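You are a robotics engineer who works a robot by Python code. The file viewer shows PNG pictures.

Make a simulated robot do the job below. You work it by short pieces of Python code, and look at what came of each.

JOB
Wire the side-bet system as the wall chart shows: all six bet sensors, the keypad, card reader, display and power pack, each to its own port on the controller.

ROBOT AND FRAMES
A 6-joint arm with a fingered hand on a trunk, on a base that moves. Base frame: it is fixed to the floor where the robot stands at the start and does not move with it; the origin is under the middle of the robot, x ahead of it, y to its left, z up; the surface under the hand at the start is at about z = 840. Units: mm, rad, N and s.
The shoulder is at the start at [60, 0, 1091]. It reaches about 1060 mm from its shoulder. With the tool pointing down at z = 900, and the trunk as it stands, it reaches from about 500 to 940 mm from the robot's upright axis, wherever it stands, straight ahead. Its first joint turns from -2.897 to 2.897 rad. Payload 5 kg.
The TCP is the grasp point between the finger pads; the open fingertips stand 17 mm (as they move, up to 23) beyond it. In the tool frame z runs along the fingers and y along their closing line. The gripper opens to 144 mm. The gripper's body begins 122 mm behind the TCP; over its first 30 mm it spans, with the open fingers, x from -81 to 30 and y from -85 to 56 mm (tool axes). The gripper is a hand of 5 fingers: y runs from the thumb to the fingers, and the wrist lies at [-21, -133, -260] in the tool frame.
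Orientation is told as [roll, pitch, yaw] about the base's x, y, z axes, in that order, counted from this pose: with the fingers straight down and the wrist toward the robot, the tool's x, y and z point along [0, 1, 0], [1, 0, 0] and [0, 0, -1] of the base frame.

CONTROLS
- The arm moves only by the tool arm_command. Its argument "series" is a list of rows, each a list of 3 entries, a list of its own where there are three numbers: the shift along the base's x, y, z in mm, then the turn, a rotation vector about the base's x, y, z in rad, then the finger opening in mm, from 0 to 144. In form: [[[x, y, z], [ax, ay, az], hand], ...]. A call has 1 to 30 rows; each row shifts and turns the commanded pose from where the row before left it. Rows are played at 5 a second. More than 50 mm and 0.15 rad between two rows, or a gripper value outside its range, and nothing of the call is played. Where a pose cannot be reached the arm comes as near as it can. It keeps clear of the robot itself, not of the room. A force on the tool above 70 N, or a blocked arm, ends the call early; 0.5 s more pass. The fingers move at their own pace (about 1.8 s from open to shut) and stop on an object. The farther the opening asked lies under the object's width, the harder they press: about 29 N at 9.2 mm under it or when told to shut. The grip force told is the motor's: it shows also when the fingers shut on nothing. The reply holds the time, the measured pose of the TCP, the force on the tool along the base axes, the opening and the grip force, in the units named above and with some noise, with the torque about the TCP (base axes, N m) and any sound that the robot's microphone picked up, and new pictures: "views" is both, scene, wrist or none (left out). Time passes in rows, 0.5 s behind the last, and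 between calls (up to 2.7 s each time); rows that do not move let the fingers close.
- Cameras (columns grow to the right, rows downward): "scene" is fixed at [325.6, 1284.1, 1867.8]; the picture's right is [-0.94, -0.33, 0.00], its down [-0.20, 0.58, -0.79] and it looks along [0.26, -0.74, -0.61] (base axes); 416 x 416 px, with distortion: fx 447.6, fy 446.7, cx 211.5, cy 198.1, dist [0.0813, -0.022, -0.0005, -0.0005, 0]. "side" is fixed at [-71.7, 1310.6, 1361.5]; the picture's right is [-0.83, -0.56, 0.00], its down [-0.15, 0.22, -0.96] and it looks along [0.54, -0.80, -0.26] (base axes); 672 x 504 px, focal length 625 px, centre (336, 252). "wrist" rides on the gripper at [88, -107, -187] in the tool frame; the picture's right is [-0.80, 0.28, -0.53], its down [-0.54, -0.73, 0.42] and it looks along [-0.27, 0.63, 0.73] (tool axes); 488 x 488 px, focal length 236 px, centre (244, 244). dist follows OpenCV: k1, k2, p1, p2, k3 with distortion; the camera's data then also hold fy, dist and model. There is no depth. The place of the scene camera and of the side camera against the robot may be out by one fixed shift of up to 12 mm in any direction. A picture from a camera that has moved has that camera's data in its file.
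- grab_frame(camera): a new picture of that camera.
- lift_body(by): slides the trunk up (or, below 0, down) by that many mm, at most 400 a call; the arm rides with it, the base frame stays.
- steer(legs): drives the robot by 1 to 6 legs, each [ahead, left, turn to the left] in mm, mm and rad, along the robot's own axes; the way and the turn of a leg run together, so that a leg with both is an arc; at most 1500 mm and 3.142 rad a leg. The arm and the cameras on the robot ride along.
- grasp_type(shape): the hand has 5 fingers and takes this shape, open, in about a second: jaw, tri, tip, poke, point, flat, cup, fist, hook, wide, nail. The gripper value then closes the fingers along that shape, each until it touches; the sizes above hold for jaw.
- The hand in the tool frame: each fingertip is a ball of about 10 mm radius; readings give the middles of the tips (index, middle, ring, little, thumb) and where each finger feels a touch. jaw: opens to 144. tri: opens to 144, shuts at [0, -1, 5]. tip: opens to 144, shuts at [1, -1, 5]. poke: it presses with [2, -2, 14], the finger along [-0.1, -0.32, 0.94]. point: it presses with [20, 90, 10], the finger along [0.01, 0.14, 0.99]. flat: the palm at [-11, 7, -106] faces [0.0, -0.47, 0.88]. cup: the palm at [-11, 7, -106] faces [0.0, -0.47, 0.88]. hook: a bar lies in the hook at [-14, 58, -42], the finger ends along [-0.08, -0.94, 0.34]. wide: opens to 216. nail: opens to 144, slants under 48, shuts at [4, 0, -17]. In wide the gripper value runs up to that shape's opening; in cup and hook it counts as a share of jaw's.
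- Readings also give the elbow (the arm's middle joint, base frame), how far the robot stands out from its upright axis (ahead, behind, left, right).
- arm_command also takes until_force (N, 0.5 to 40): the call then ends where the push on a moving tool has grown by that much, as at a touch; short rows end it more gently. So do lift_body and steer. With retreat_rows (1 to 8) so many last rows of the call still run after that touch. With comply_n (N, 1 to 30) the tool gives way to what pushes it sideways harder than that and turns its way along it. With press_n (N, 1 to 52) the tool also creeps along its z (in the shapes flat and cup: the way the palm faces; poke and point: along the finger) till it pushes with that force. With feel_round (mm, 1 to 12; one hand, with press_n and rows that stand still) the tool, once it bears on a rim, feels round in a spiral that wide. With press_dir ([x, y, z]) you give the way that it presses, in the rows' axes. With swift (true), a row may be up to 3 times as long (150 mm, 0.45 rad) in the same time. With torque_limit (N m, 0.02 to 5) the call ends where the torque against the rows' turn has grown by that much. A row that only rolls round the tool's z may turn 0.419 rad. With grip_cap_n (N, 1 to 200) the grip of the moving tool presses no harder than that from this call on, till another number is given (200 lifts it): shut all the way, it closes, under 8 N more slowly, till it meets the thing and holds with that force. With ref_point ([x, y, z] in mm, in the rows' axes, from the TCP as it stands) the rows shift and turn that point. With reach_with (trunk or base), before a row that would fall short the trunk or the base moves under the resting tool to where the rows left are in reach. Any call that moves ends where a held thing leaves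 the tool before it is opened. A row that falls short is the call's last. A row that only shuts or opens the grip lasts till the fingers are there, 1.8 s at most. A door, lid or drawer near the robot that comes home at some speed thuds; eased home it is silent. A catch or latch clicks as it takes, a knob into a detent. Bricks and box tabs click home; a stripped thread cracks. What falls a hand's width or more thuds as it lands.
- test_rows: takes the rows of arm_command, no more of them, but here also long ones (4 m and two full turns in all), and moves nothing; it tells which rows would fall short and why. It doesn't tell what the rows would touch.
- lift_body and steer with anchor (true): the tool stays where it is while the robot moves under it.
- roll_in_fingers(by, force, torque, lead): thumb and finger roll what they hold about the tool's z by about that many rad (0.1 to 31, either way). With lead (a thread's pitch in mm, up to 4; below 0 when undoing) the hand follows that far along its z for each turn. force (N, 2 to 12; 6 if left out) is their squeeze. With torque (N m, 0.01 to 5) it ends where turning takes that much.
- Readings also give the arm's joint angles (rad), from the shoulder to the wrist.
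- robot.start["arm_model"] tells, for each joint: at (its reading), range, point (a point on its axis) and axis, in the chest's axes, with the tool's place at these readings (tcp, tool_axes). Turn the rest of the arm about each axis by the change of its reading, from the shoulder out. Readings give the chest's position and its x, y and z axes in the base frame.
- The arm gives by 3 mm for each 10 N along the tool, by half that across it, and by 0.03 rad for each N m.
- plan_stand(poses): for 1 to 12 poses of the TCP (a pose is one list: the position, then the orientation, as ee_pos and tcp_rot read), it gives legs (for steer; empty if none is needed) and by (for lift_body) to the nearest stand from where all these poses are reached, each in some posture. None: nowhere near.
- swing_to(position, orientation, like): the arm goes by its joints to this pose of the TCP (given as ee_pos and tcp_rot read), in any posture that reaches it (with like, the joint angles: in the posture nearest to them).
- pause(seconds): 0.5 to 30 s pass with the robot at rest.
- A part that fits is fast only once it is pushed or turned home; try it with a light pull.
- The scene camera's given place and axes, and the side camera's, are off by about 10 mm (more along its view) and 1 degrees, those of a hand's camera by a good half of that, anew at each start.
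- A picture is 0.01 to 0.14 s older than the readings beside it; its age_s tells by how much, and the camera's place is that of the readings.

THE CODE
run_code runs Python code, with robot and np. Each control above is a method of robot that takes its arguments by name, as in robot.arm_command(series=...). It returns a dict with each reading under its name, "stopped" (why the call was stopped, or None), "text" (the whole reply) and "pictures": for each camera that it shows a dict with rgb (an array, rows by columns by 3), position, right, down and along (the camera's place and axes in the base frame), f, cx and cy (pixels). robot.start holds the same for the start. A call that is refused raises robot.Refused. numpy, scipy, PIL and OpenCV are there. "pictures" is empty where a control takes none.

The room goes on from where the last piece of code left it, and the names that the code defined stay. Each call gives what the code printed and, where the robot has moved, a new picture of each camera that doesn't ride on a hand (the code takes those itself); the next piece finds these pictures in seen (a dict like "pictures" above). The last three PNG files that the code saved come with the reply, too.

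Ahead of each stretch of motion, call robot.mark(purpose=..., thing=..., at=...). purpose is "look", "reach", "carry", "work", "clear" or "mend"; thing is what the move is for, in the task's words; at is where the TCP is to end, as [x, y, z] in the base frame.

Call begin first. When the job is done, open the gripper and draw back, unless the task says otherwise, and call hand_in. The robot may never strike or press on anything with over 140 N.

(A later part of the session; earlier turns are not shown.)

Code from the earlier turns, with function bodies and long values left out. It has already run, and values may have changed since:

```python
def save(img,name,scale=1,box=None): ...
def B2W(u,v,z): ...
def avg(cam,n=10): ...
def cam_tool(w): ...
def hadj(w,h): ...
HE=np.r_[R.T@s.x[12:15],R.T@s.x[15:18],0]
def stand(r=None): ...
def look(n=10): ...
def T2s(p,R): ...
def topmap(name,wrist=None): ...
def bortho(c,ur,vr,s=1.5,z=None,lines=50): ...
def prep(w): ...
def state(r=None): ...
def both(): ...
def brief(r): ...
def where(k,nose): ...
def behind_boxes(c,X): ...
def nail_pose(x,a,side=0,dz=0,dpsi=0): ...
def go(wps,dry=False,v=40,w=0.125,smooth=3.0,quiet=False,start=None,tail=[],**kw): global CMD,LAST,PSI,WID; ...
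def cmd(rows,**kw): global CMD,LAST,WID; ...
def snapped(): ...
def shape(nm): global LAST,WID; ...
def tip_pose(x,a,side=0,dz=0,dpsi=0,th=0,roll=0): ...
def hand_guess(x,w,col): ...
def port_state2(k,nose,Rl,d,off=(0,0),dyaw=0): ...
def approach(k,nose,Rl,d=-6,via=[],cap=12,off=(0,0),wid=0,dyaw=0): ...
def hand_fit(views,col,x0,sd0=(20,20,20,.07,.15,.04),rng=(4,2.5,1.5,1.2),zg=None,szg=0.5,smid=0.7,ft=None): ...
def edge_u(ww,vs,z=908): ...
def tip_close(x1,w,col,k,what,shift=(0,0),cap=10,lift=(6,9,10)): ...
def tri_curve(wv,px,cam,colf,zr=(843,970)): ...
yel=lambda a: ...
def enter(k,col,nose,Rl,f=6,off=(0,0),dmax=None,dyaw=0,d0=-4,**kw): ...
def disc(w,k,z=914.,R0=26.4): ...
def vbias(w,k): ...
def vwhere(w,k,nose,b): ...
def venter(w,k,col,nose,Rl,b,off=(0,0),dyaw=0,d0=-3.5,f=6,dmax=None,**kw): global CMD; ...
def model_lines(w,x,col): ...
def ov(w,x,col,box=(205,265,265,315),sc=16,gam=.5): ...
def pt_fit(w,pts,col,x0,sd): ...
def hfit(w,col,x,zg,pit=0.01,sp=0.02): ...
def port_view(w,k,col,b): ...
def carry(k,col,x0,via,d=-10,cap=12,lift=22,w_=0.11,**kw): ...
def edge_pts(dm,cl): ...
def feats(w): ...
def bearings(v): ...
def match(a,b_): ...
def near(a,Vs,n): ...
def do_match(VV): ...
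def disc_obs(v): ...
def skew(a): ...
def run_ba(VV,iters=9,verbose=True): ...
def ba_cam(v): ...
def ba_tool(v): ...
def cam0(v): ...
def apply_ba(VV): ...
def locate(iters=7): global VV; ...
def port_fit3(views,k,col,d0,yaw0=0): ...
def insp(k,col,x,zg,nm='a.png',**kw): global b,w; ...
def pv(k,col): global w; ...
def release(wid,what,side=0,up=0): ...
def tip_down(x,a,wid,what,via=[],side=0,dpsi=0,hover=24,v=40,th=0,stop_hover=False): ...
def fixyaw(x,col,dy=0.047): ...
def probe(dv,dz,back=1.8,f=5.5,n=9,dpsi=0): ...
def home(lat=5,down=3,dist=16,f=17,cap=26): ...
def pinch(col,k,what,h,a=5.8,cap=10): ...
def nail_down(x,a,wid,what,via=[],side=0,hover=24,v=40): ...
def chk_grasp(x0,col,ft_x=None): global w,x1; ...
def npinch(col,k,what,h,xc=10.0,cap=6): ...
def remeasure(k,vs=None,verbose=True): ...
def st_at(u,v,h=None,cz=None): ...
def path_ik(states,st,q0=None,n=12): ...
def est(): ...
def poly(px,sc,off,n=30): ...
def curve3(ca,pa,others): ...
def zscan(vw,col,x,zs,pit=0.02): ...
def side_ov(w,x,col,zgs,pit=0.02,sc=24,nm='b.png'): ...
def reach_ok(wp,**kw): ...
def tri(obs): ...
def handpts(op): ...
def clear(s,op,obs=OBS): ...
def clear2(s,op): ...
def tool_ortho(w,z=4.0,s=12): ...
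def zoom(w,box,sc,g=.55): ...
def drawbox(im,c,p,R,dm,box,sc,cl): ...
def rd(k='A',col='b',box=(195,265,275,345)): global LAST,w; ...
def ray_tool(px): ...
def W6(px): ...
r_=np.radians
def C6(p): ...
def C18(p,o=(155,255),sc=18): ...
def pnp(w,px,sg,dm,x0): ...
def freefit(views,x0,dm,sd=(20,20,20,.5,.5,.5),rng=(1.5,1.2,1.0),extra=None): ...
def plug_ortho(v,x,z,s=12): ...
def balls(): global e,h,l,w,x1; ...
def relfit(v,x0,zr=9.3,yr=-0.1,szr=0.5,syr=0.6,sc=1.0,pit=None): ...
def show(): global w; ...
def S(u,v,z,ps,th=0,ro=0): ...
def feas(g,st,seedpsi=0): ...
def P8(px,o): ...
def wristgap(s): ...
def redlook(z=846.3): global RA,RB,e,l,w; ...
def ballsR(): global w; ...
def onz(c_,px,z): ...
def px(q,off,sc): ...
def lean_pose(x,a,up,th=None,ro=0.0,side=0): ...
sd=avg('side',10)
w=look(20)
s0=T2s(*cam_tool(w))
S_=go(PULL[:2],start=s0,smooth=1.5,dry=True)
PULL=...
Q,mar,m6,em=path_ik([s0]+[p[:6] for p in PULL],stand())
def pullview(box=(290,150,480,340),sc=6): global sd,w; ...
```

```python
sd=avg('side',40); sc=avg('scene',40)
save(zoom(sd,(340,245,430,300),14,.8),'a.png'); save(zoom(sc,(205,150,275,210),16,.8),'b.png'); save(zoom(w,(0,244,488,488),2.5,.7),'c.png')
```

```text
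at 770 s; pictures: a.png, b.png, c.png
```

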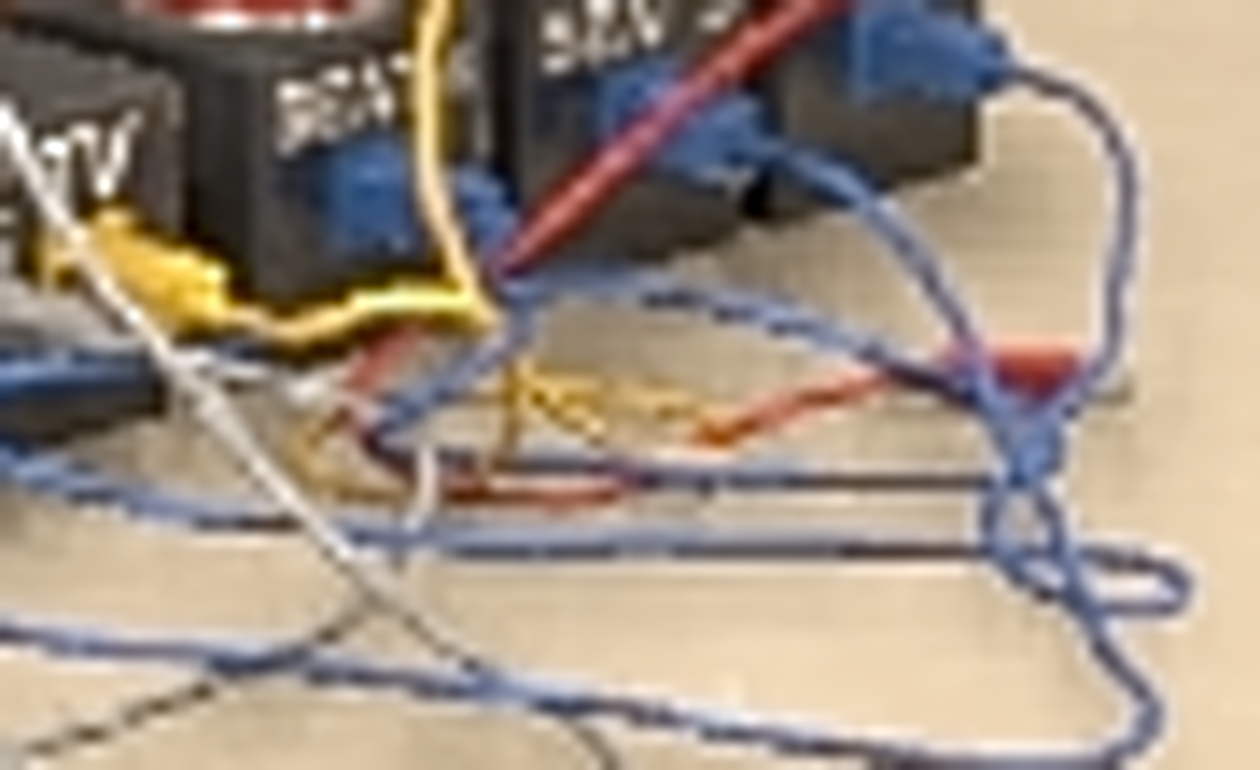

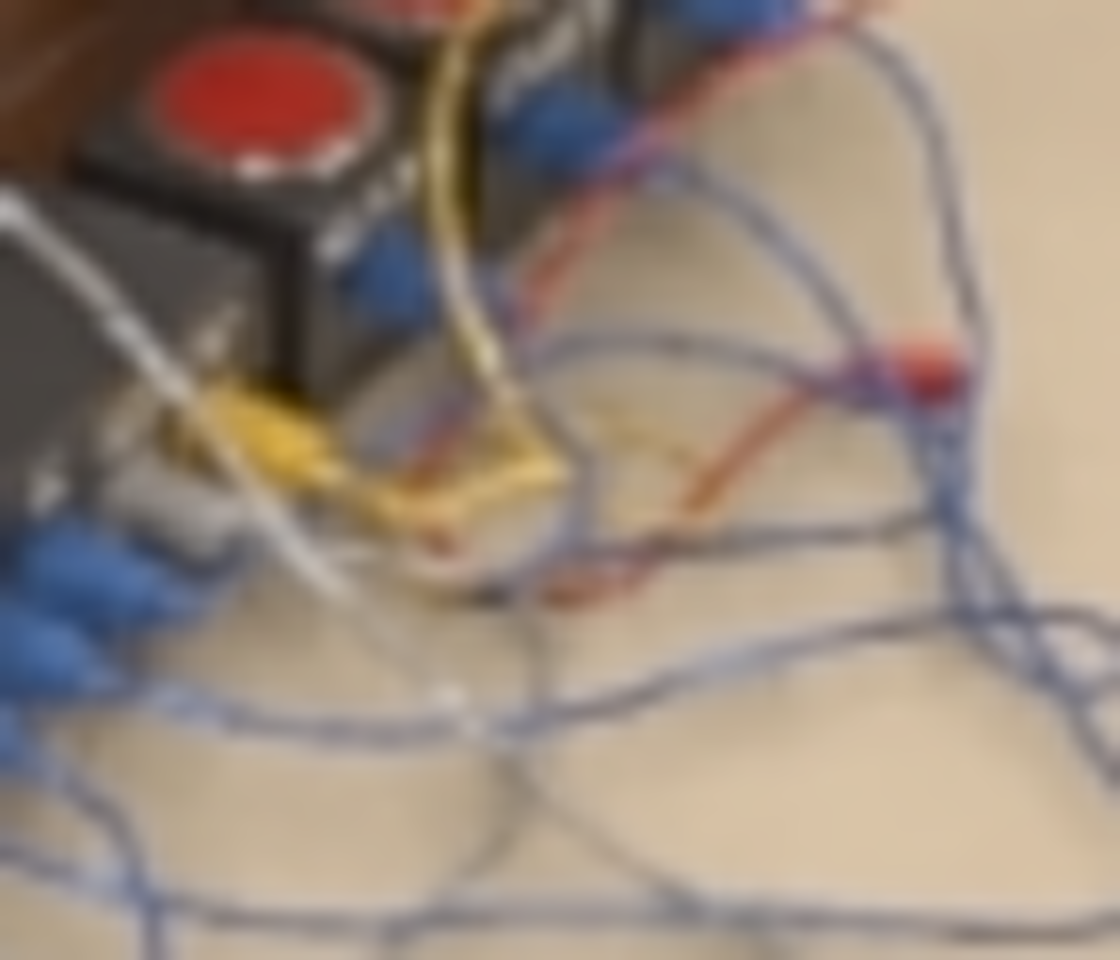

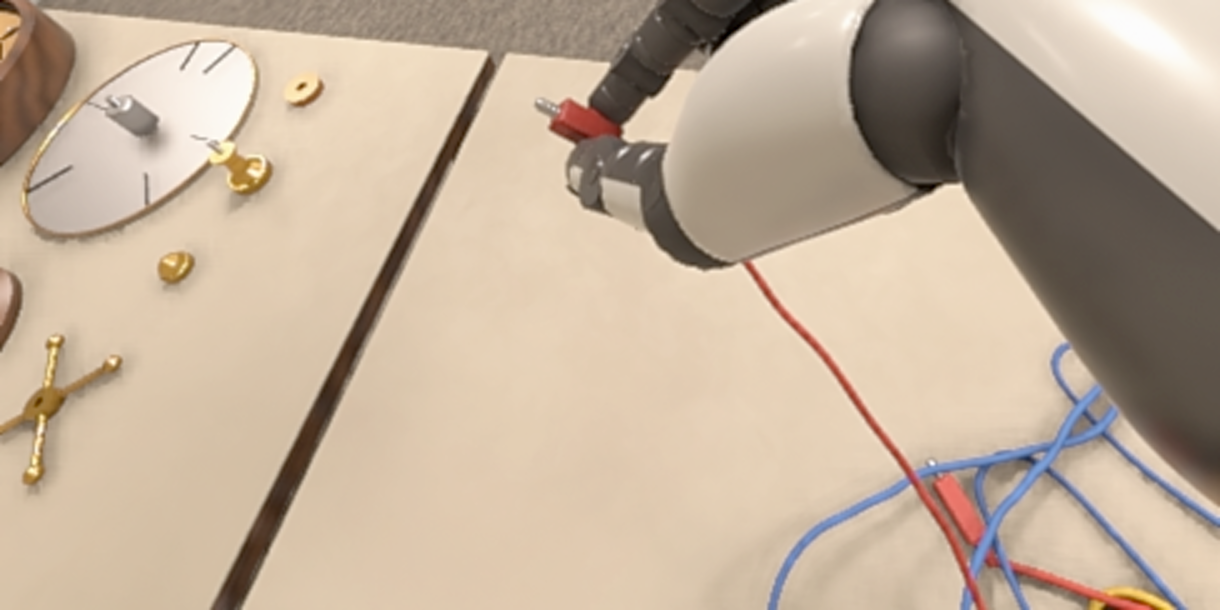

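```python
P4=(-200,-470,1225,r_(-80),r_(57),0,0,25); P5=(-205,-420,1360,r_(-55),r_(68),0,0,25); P6=(-200,-330,1500,r_(-25),r_(80),0,0,25); P7=(-200,-280,1600,r_(-12),r_(85),0,0,25)
Q,mar,m6,em=path_ik([est()]+[p[:6] for p in (P4,P5,P6,P7)],stand()); print(Q,mar,m6,em)
robot.mark(purpose='carry',thing='red lead, drawn out of the other cords',at=[float(q) for q in B2W(*P4[:3])])
go([P4],smooth=1.2,until_force=3)
def knotview():
    global w,sd,sc
    w=look(); sd=avg('side',20); sc=avg('scene',20)
    save(zoom(sd,(330,225,440,305),11,.8),'a.png'); save(zoom(sc,(200,135,285,210),12,.8),'b.png'); save(zoom(w,(0,244,488,488),2.5,.7),'c.png')
knotview()
```

```text
[[ 0.42  0.64  0.    1.24 -1.61  2.15  2.36]
 [ 0.4   0.34  0.    1.5  -1.73  1.95  2.44]
 [ 0.33 -0.12  0.    1.82 -1.74  1.53  2.51]
 [ 0.36 -0.5   0.    1.93 -1.46  0.91  2.44]
 [ 0.42 -0.55  0.    1.76 -1.01  0.71  2.1 ]] [2.44 0.91 0.63 1.11 0.71 0.49] 0.7070406312486104 0.0049118871594235605
rows 7 ikerr 0.0 margins [2.45 1.44 1.06 1.13 0.73 0.56] min|j6| 1.95 maxstep 0.05 end [ 0.4   0.34  0.    1.5  -1.73  1.95  2.44]
t 775.2 pos [-200.9 -469.5 1225.6] F [-0.1  0.8 -0.5] T [ 0.01 -0.01 -0.01] w 6.5 g 12.5 tips [1.6, 11.1, 6.4] [0.1, -15.4, 4.2]
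   > touch: [[2.3, 5.0, 4.3], -, -, -, [0.4, -6.6, 4.9]]
   err [-0.83 -0.45  1.01] [ 0.1 -0.1  0.1]
at 776 s; pictures: scene, side, a.png, b.png, c.png
```

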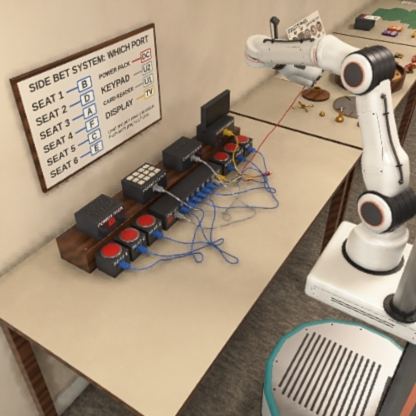

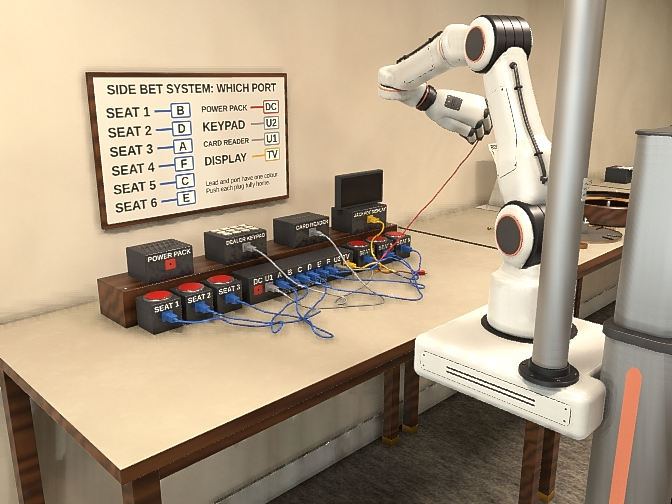

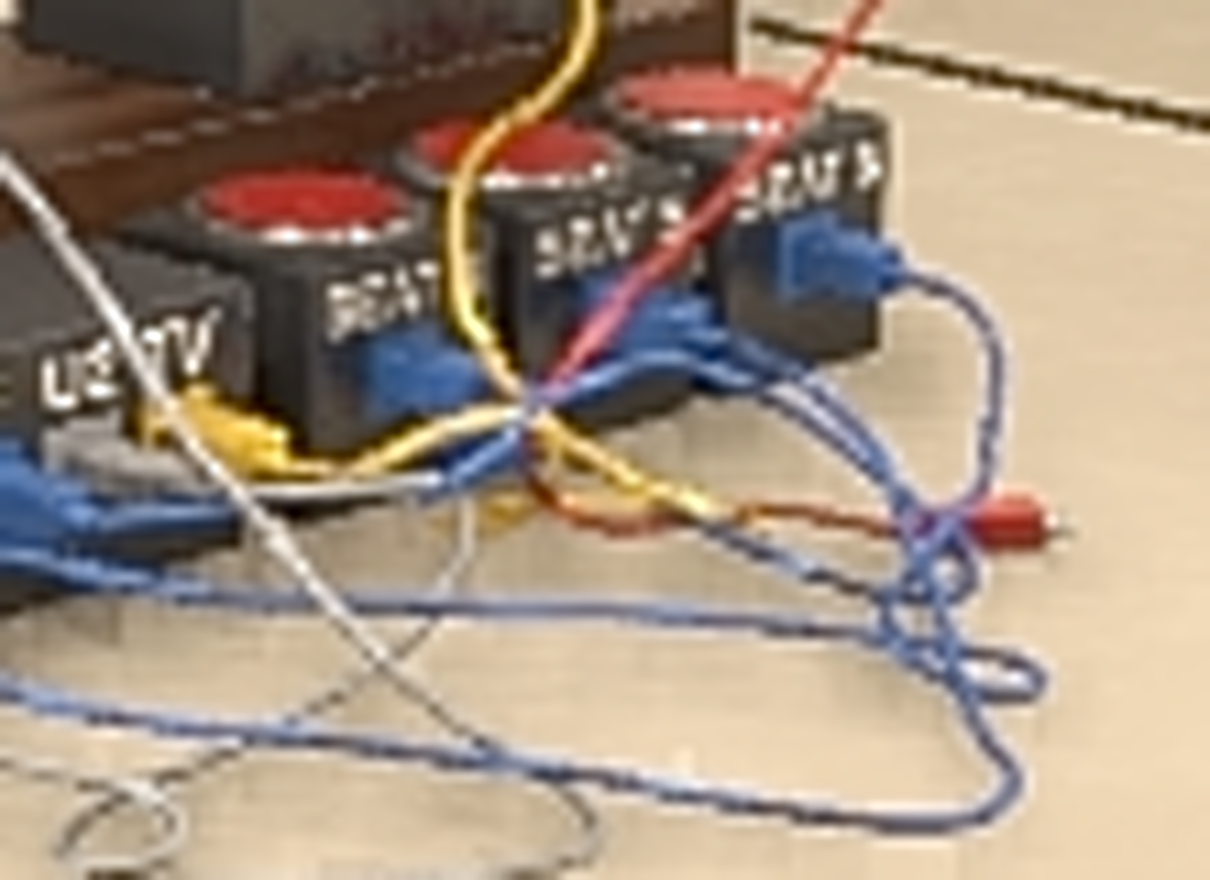

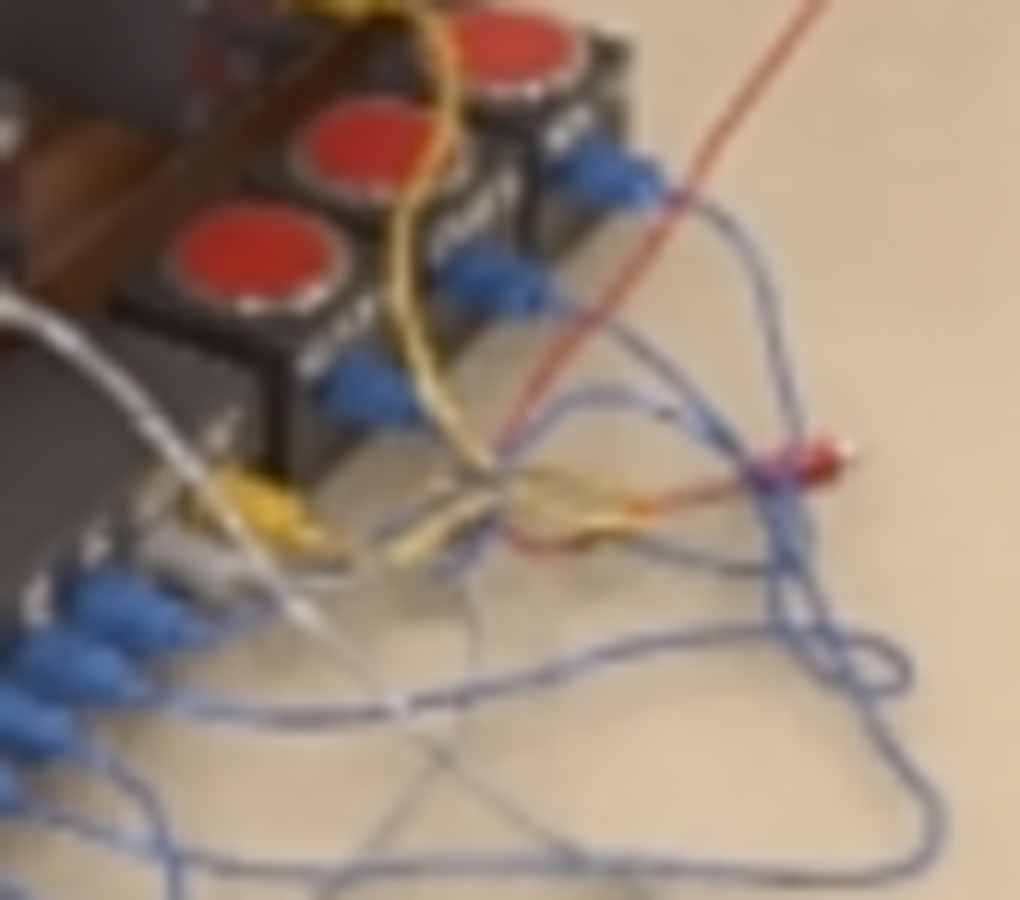

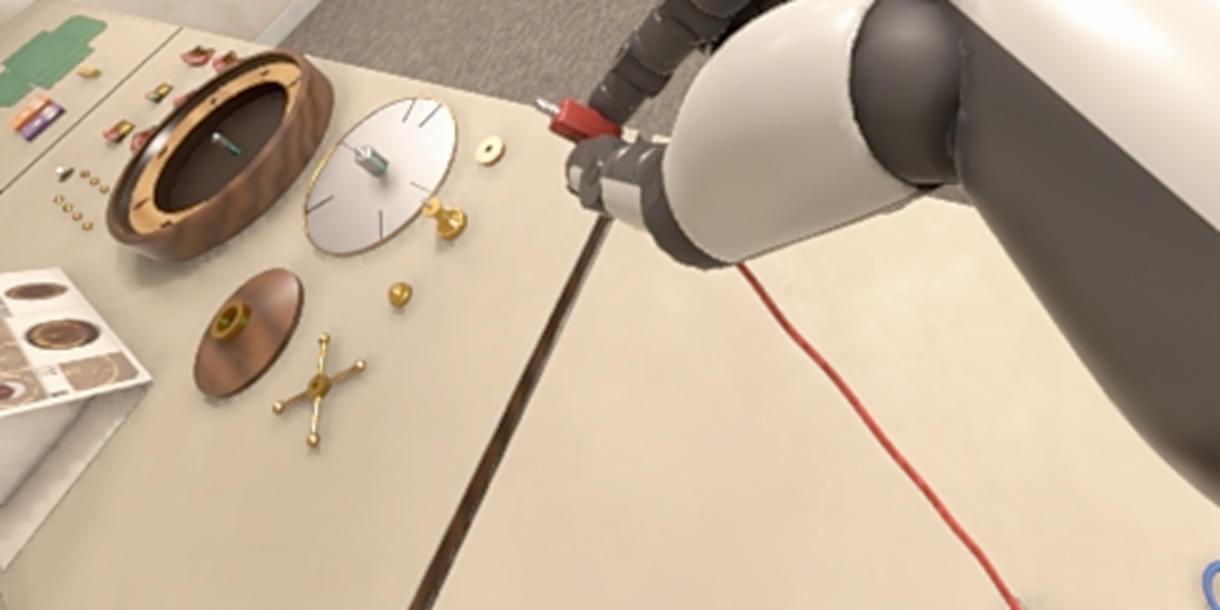

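```python
P5=(-150,-365,1325,r_(-55),r_(70),0,0,25); P6=(-85,-245,1395,r_(-25),r_(85),0,0,25); P7=(-85,-230,1600,r_(-15),r_(88),0,0,25)
Q,mar,m6,em=path_ik([est()]+[p[:6] for p in (P5,P6,P7)],stand()); print(Q,mar,m6,em)
if reach_ok([P5,P6]):
    robot.mark(purpose='carry',thing='red lead, drawn out of the other cords',at=[float(q) for q in B2W(*P6[:3])])
    go([P5,P6],smooth=1.5,until_force=3)
    knotview()
```

```text
[[ 0.4   0.33  0.    1.5  -1.73  1.95  2.44]
 [ 0.18 -0.    0.    1.81 -1.84  1.69  2.61]
 [ 0.03 -0.25  0.    2.04 -1.96  1.25  2.96]
 [ 0.09 -0.29  0.    1.61 -1.58  1.01  2.49]] [2.46 1.16 0.52 0.9  0.91 0.04] 1.0065911573800648 0.006212849920528048
every row is in reach
rows 14 ikerr 0.0 margins [2.48 1.22 0.52 0.9  0.93 0.04] min|j6| 1.25 maxstep 0.07 end [ 0.03 -0.25  0.    2.04 -1.96  1.25  2.96]
t 789.0 pos [ -85.1 -244.5 1394.3] F [-0.9 -0.2 -1.3] T [ 0.    0.03 -0.03] w 6.5 g 11.9 tips [1.6, 11.1, 6.4] [0.1, -15.4, 4.2]
   > touch: [[1.8, 5.0, 4.4], -, -, -, [-0.5, -6.9, 4.7]]
   err [ 0.64 -0.91 -1.28] [ 0.3 -0.   0.1]
at 789 s; pictures: scene, side, a.png, b.png, c.png
```

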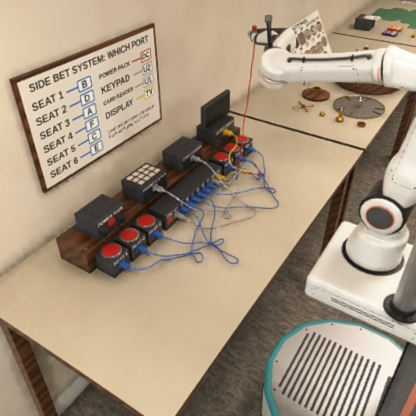

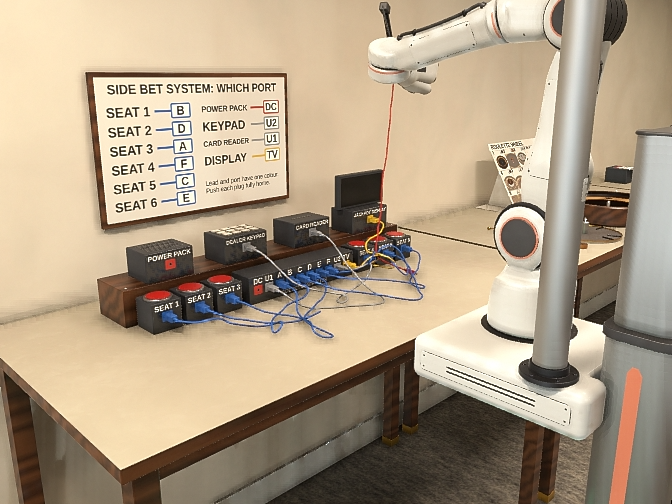

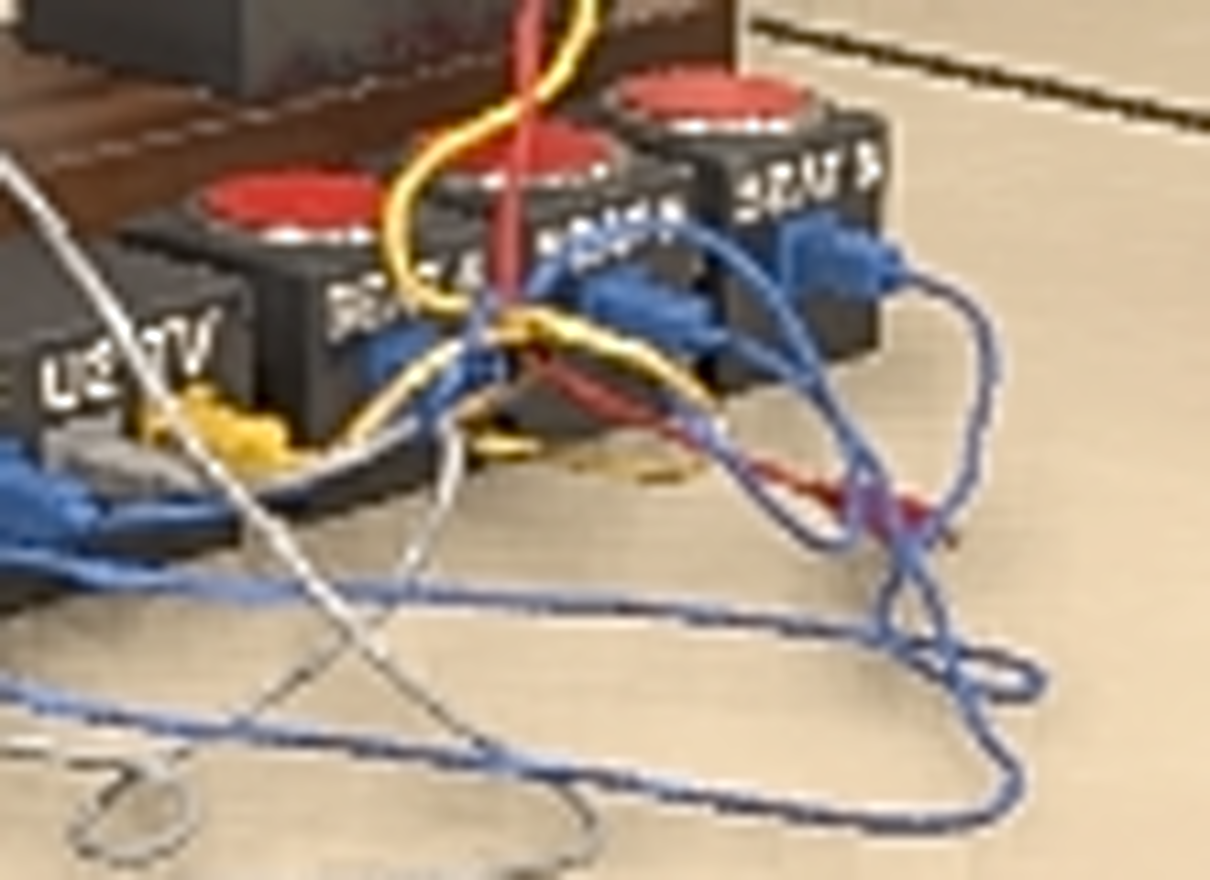

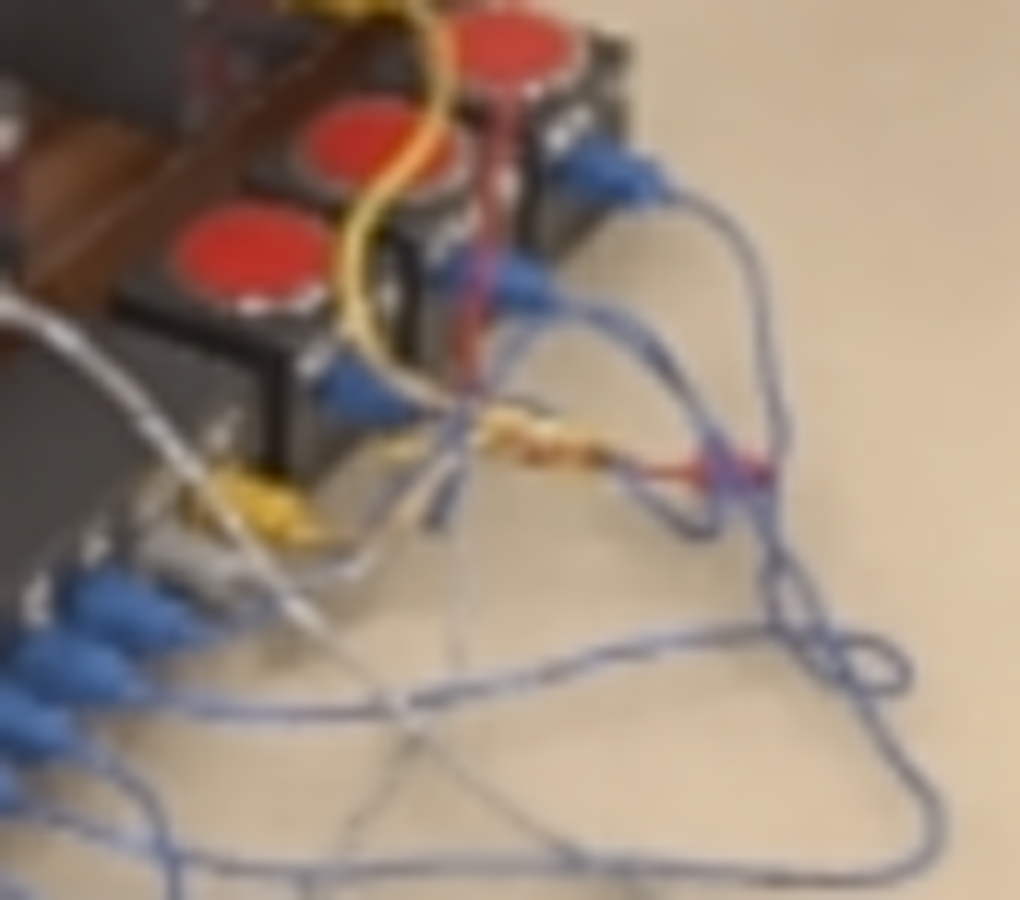

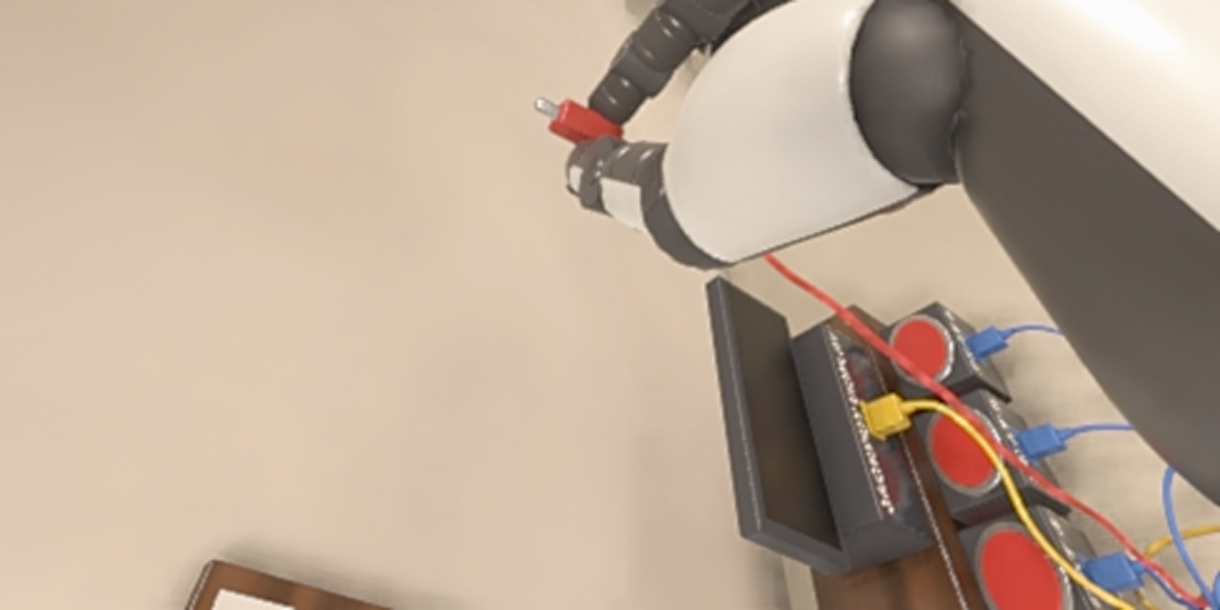

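```python
P7=(-85,-235,1475,r_(-20),r_(86),0,0,20)
robot.mark(purpose='carry',thing='red lead, drawn out of the other cords',at=[float(q) for q in B2W(*P7[:3])])
go([P7],smooth=1,until_force=2.2)
knotview()
```

```text
rows 6 ikerr 0.0 margins [2.82 1.16 0.53 0.91 1.63 0.04] min|j6| 1.12 maxstep 0.04 end [ 0.05 -0.31  0.    1.92 -1.83  1.12  2.81]
t 793.1 pos [ -85.8 -235.7 1474.9] F [-0.   1.5 -0.5] T [ 0.02 -0.01  0.02] w 6.5 g 12.5 tips [1.6, 11.1, 6.4] [0.1, -15.4, 4.2]
   > touch: [[1.7, 5.1, 4.8], -, -, -, [0.1, -7.6, 4.8]]
   err [ 0.15 -2.04  0.48] [-0.   0.1 -0.1]
at 794 s; pictures: scene, side, a.png, b.png, c.png
```

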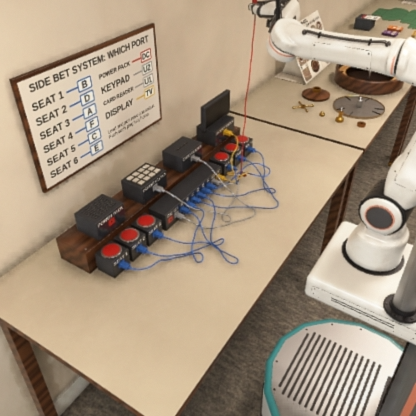

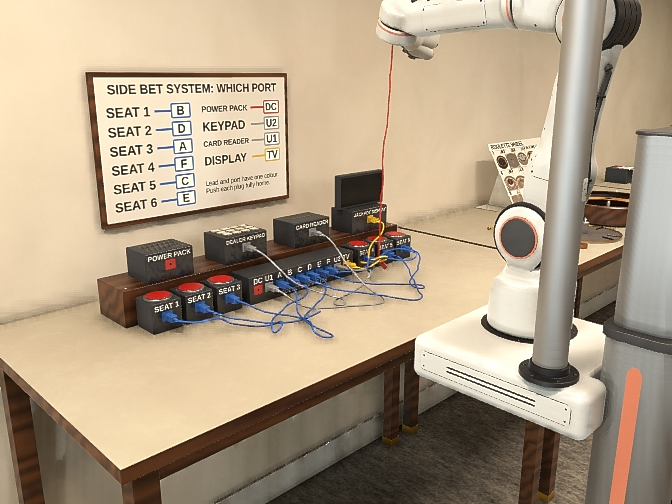

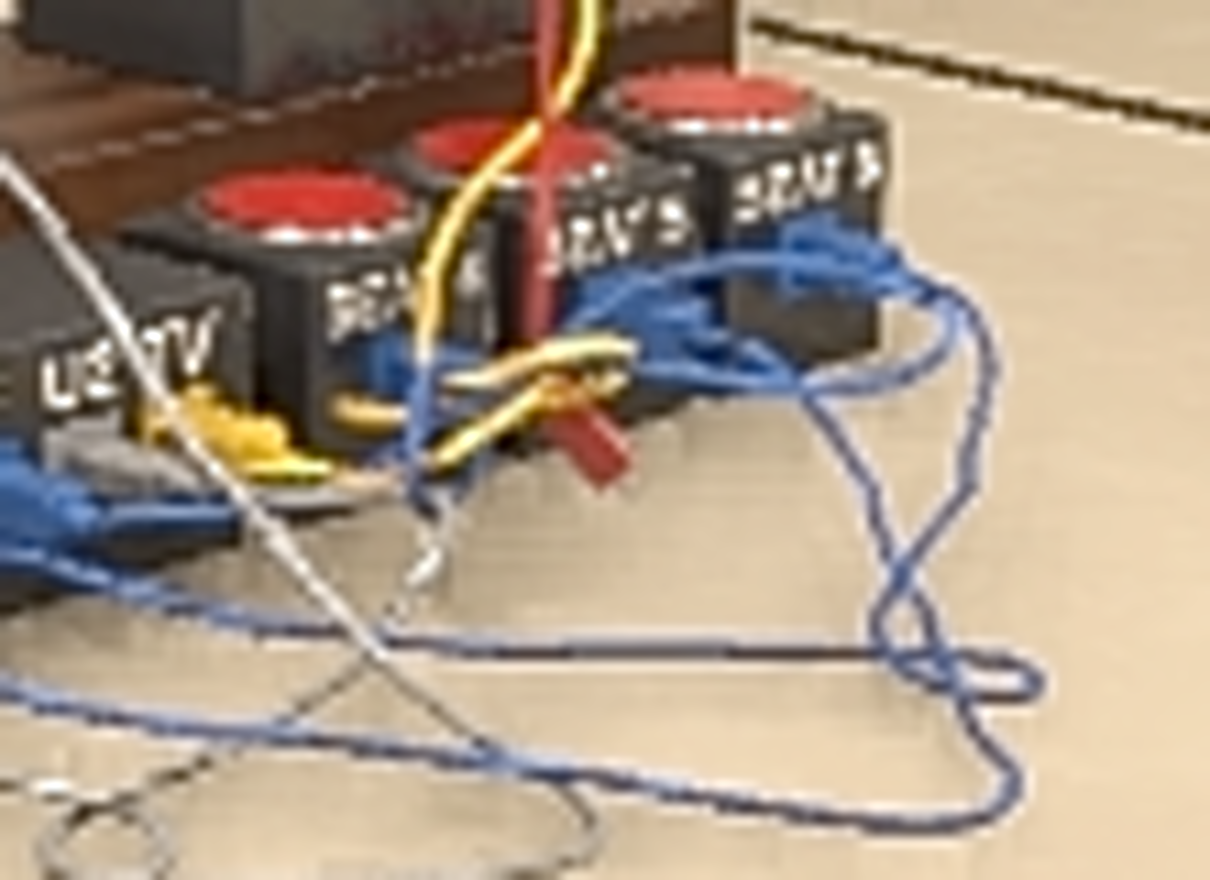

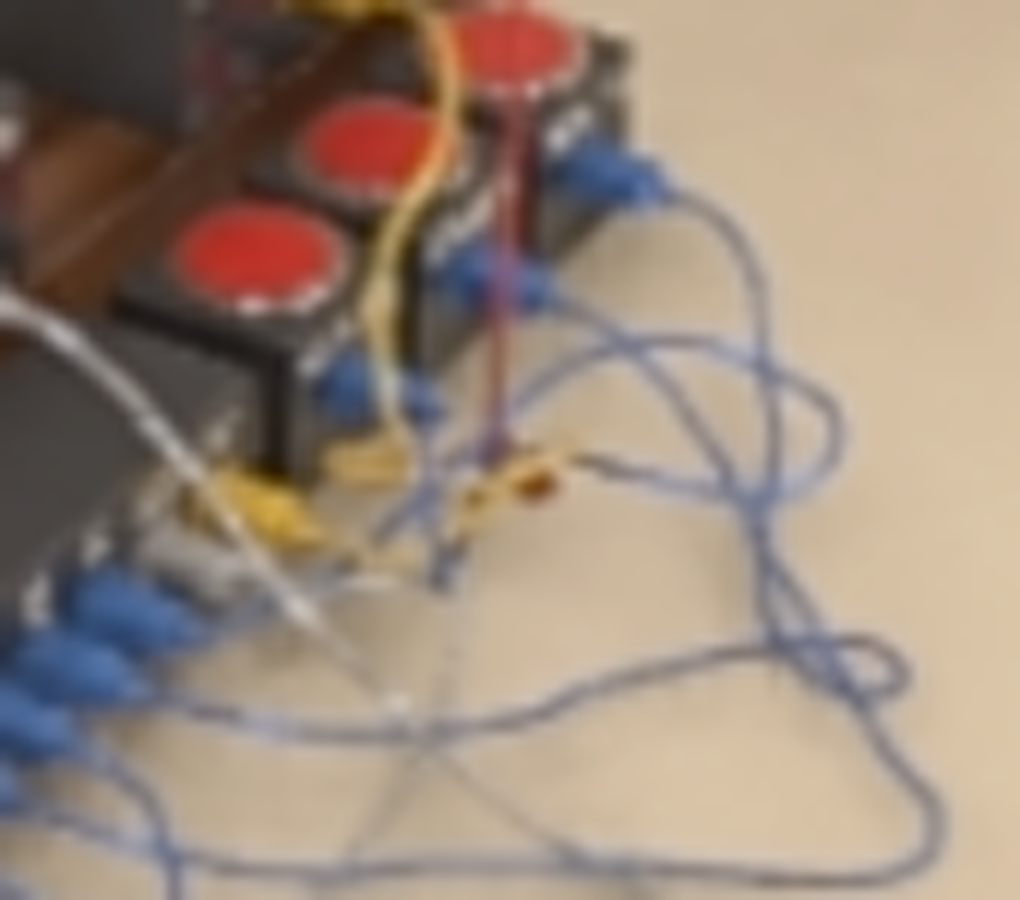

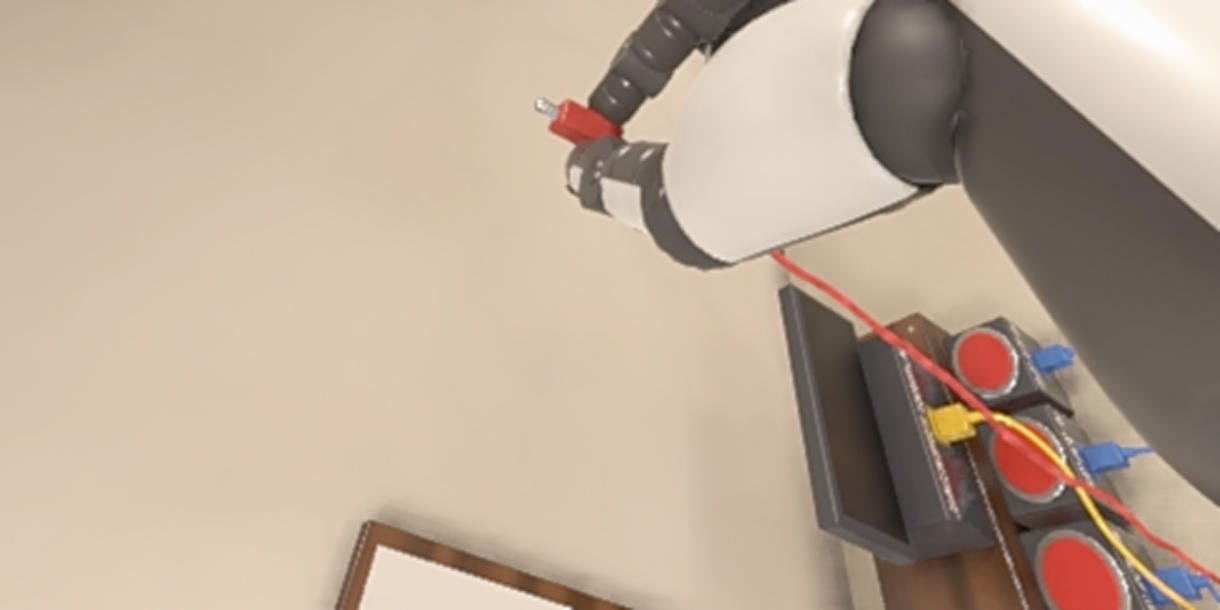

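```python
P8=(-80,-230,1565,r_(-16),r_(87),0,0,20)
robot.mark(purpose='carry',thing='red lead, drawn out of the other cords',at=[float(q) for q in B2W(*P8[:3])])
go([P8],smooth=1,until_force=2.5)
knotview(); save(zoom(sd,(330,195,440,305),9,.8),'a.png')
```

```text
rows 6 ikerr 0.0 margins [2.79 1.16 0.67 1.05 1.76 0.22] min|j6| 1.02 maxstep 0.05 end [ 0.08 -0.29  0.    1.69 -1.65  1.02  2.58]
t 797.6 pos [ -81.1 -227.3 1564.1] F [ 0.3  0.8 -1.7] T [0.   0.03 0.  ] w 6.5 g 12.0 tips [1.6, 11.1, 6.4] [0.1, -15.4, 4.2]
   > touch: [[0.7, 5.1, 5.0], -, -, -, [-0.3, -6.8, 5.4]]
   err [-1.35  1.15 -0.67] [ 0.  -0.1 -0. ]
at 799 s; pictures: scene, side, b.png, c.png, a.png
```

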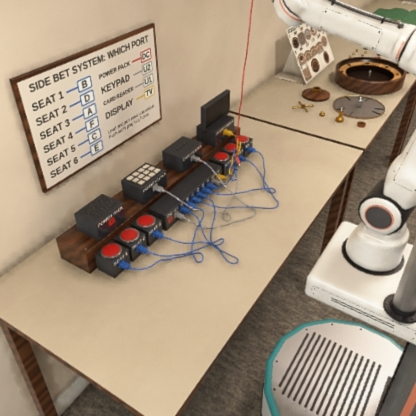

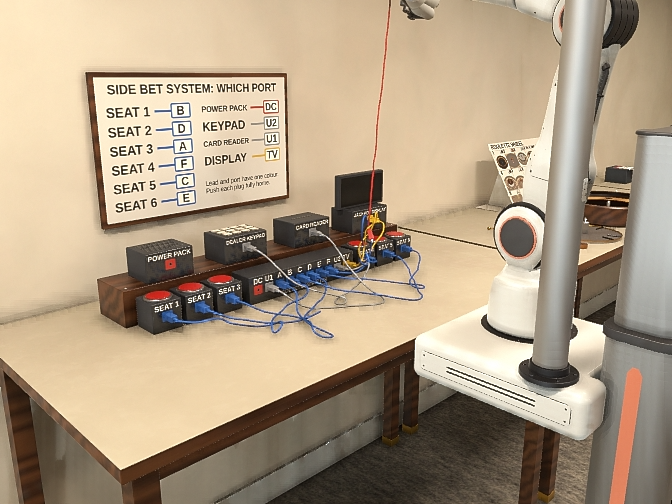

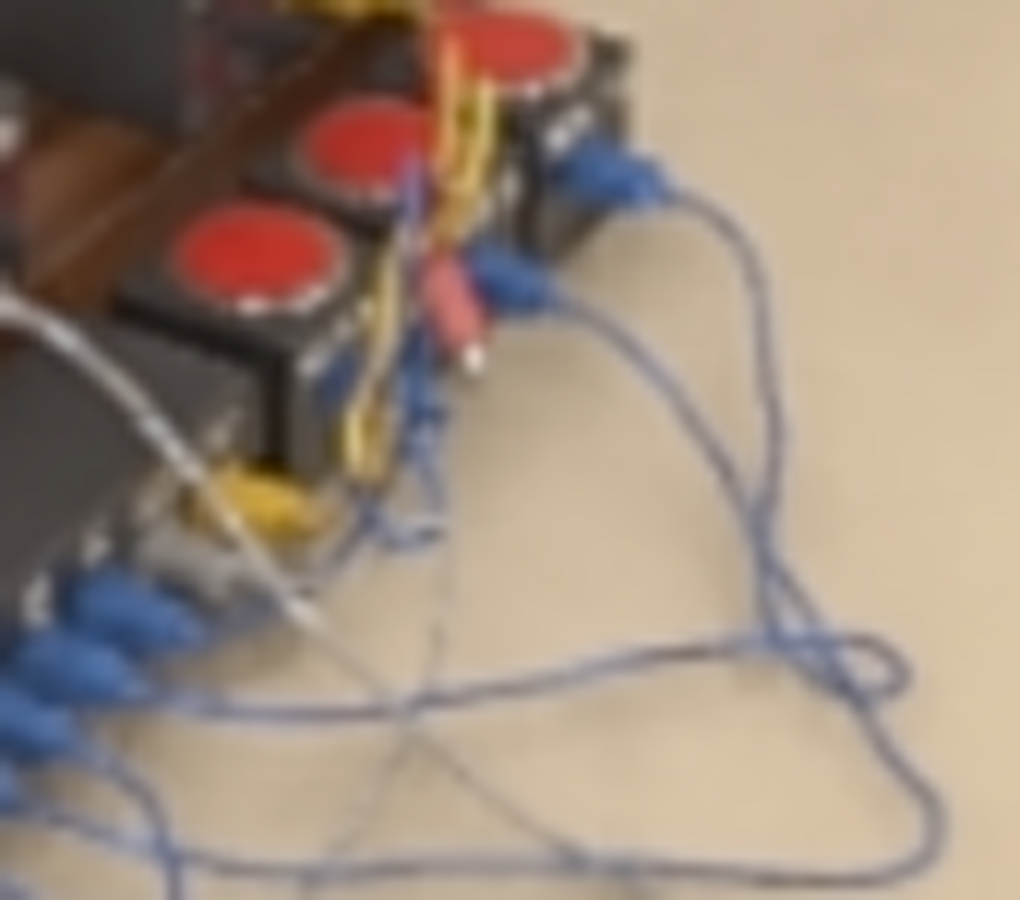

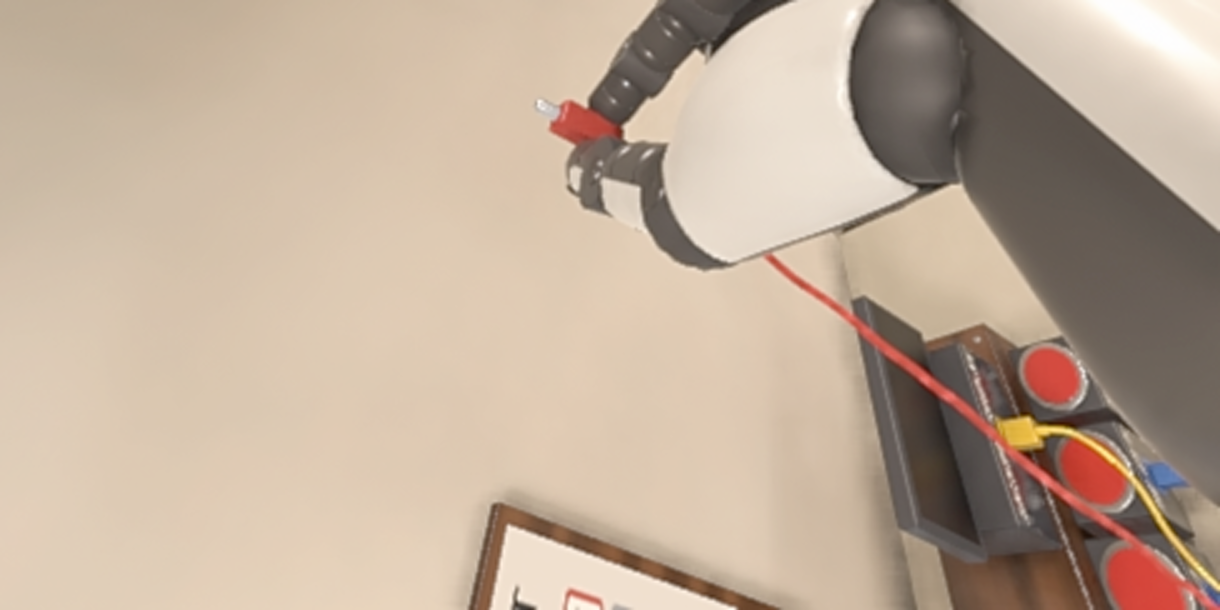

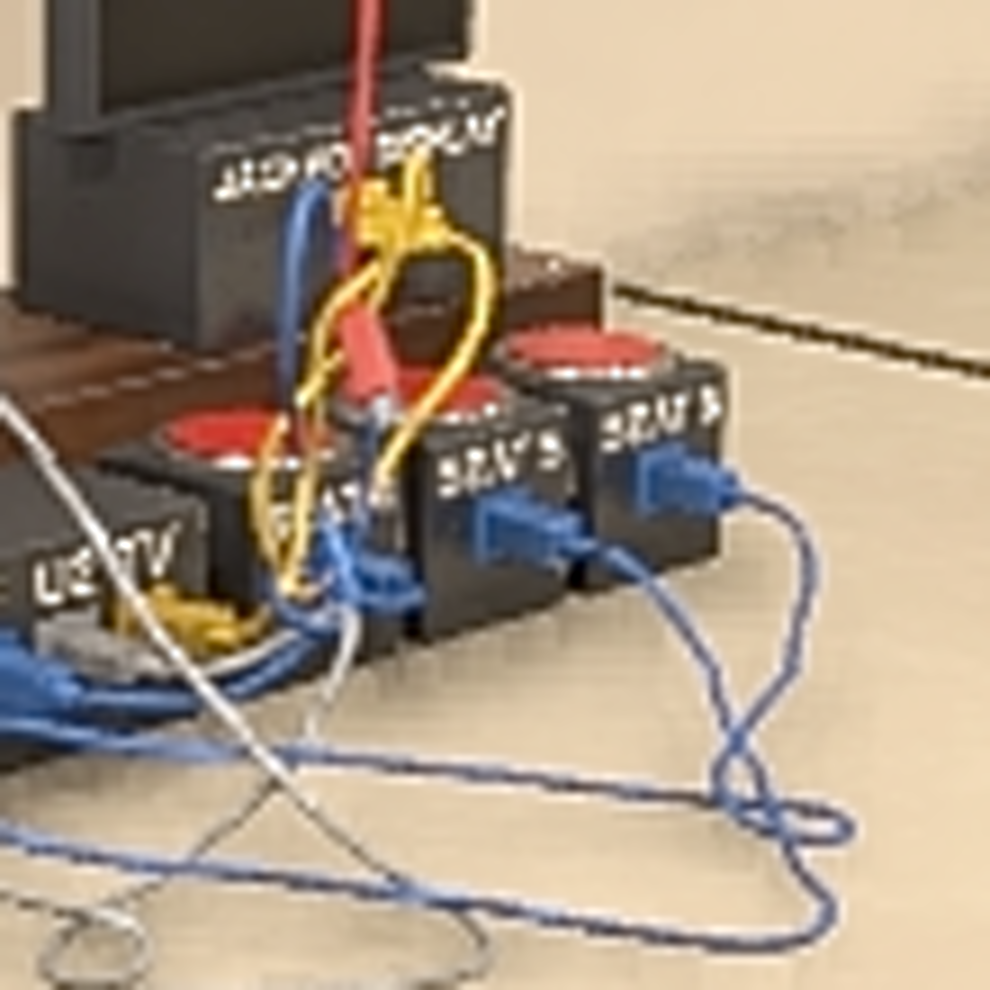

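```python
sd=avg('side',60); sc=avg('scene',60)
save(zoom(sd,(345,205,400,275),16,.8),'a.png'); save(zoom(sc,(212,128,262,188),18,.8),'b.png')
LAST=robot.pause(seconds=1.0); brief(LAST)
```

```text
t 800.3 pos [ -81.1 -227.3 1564. ] F [ 0.2  0.1 -1.3] T [ 0.03  0.03 -0.02] w 6.5 g 11.9 tips [1.6, 11.1, 6.4] [0.1, -15.4, 4.2]
   > mean force: [-0.02, 0.21, -1.93]
   > touch: [[0.9, 4.8, 4.6], -, -, -, [0.6, -7.4, 4.6]]
at 800 s; pictures: scene, side, a.png, b.png
```

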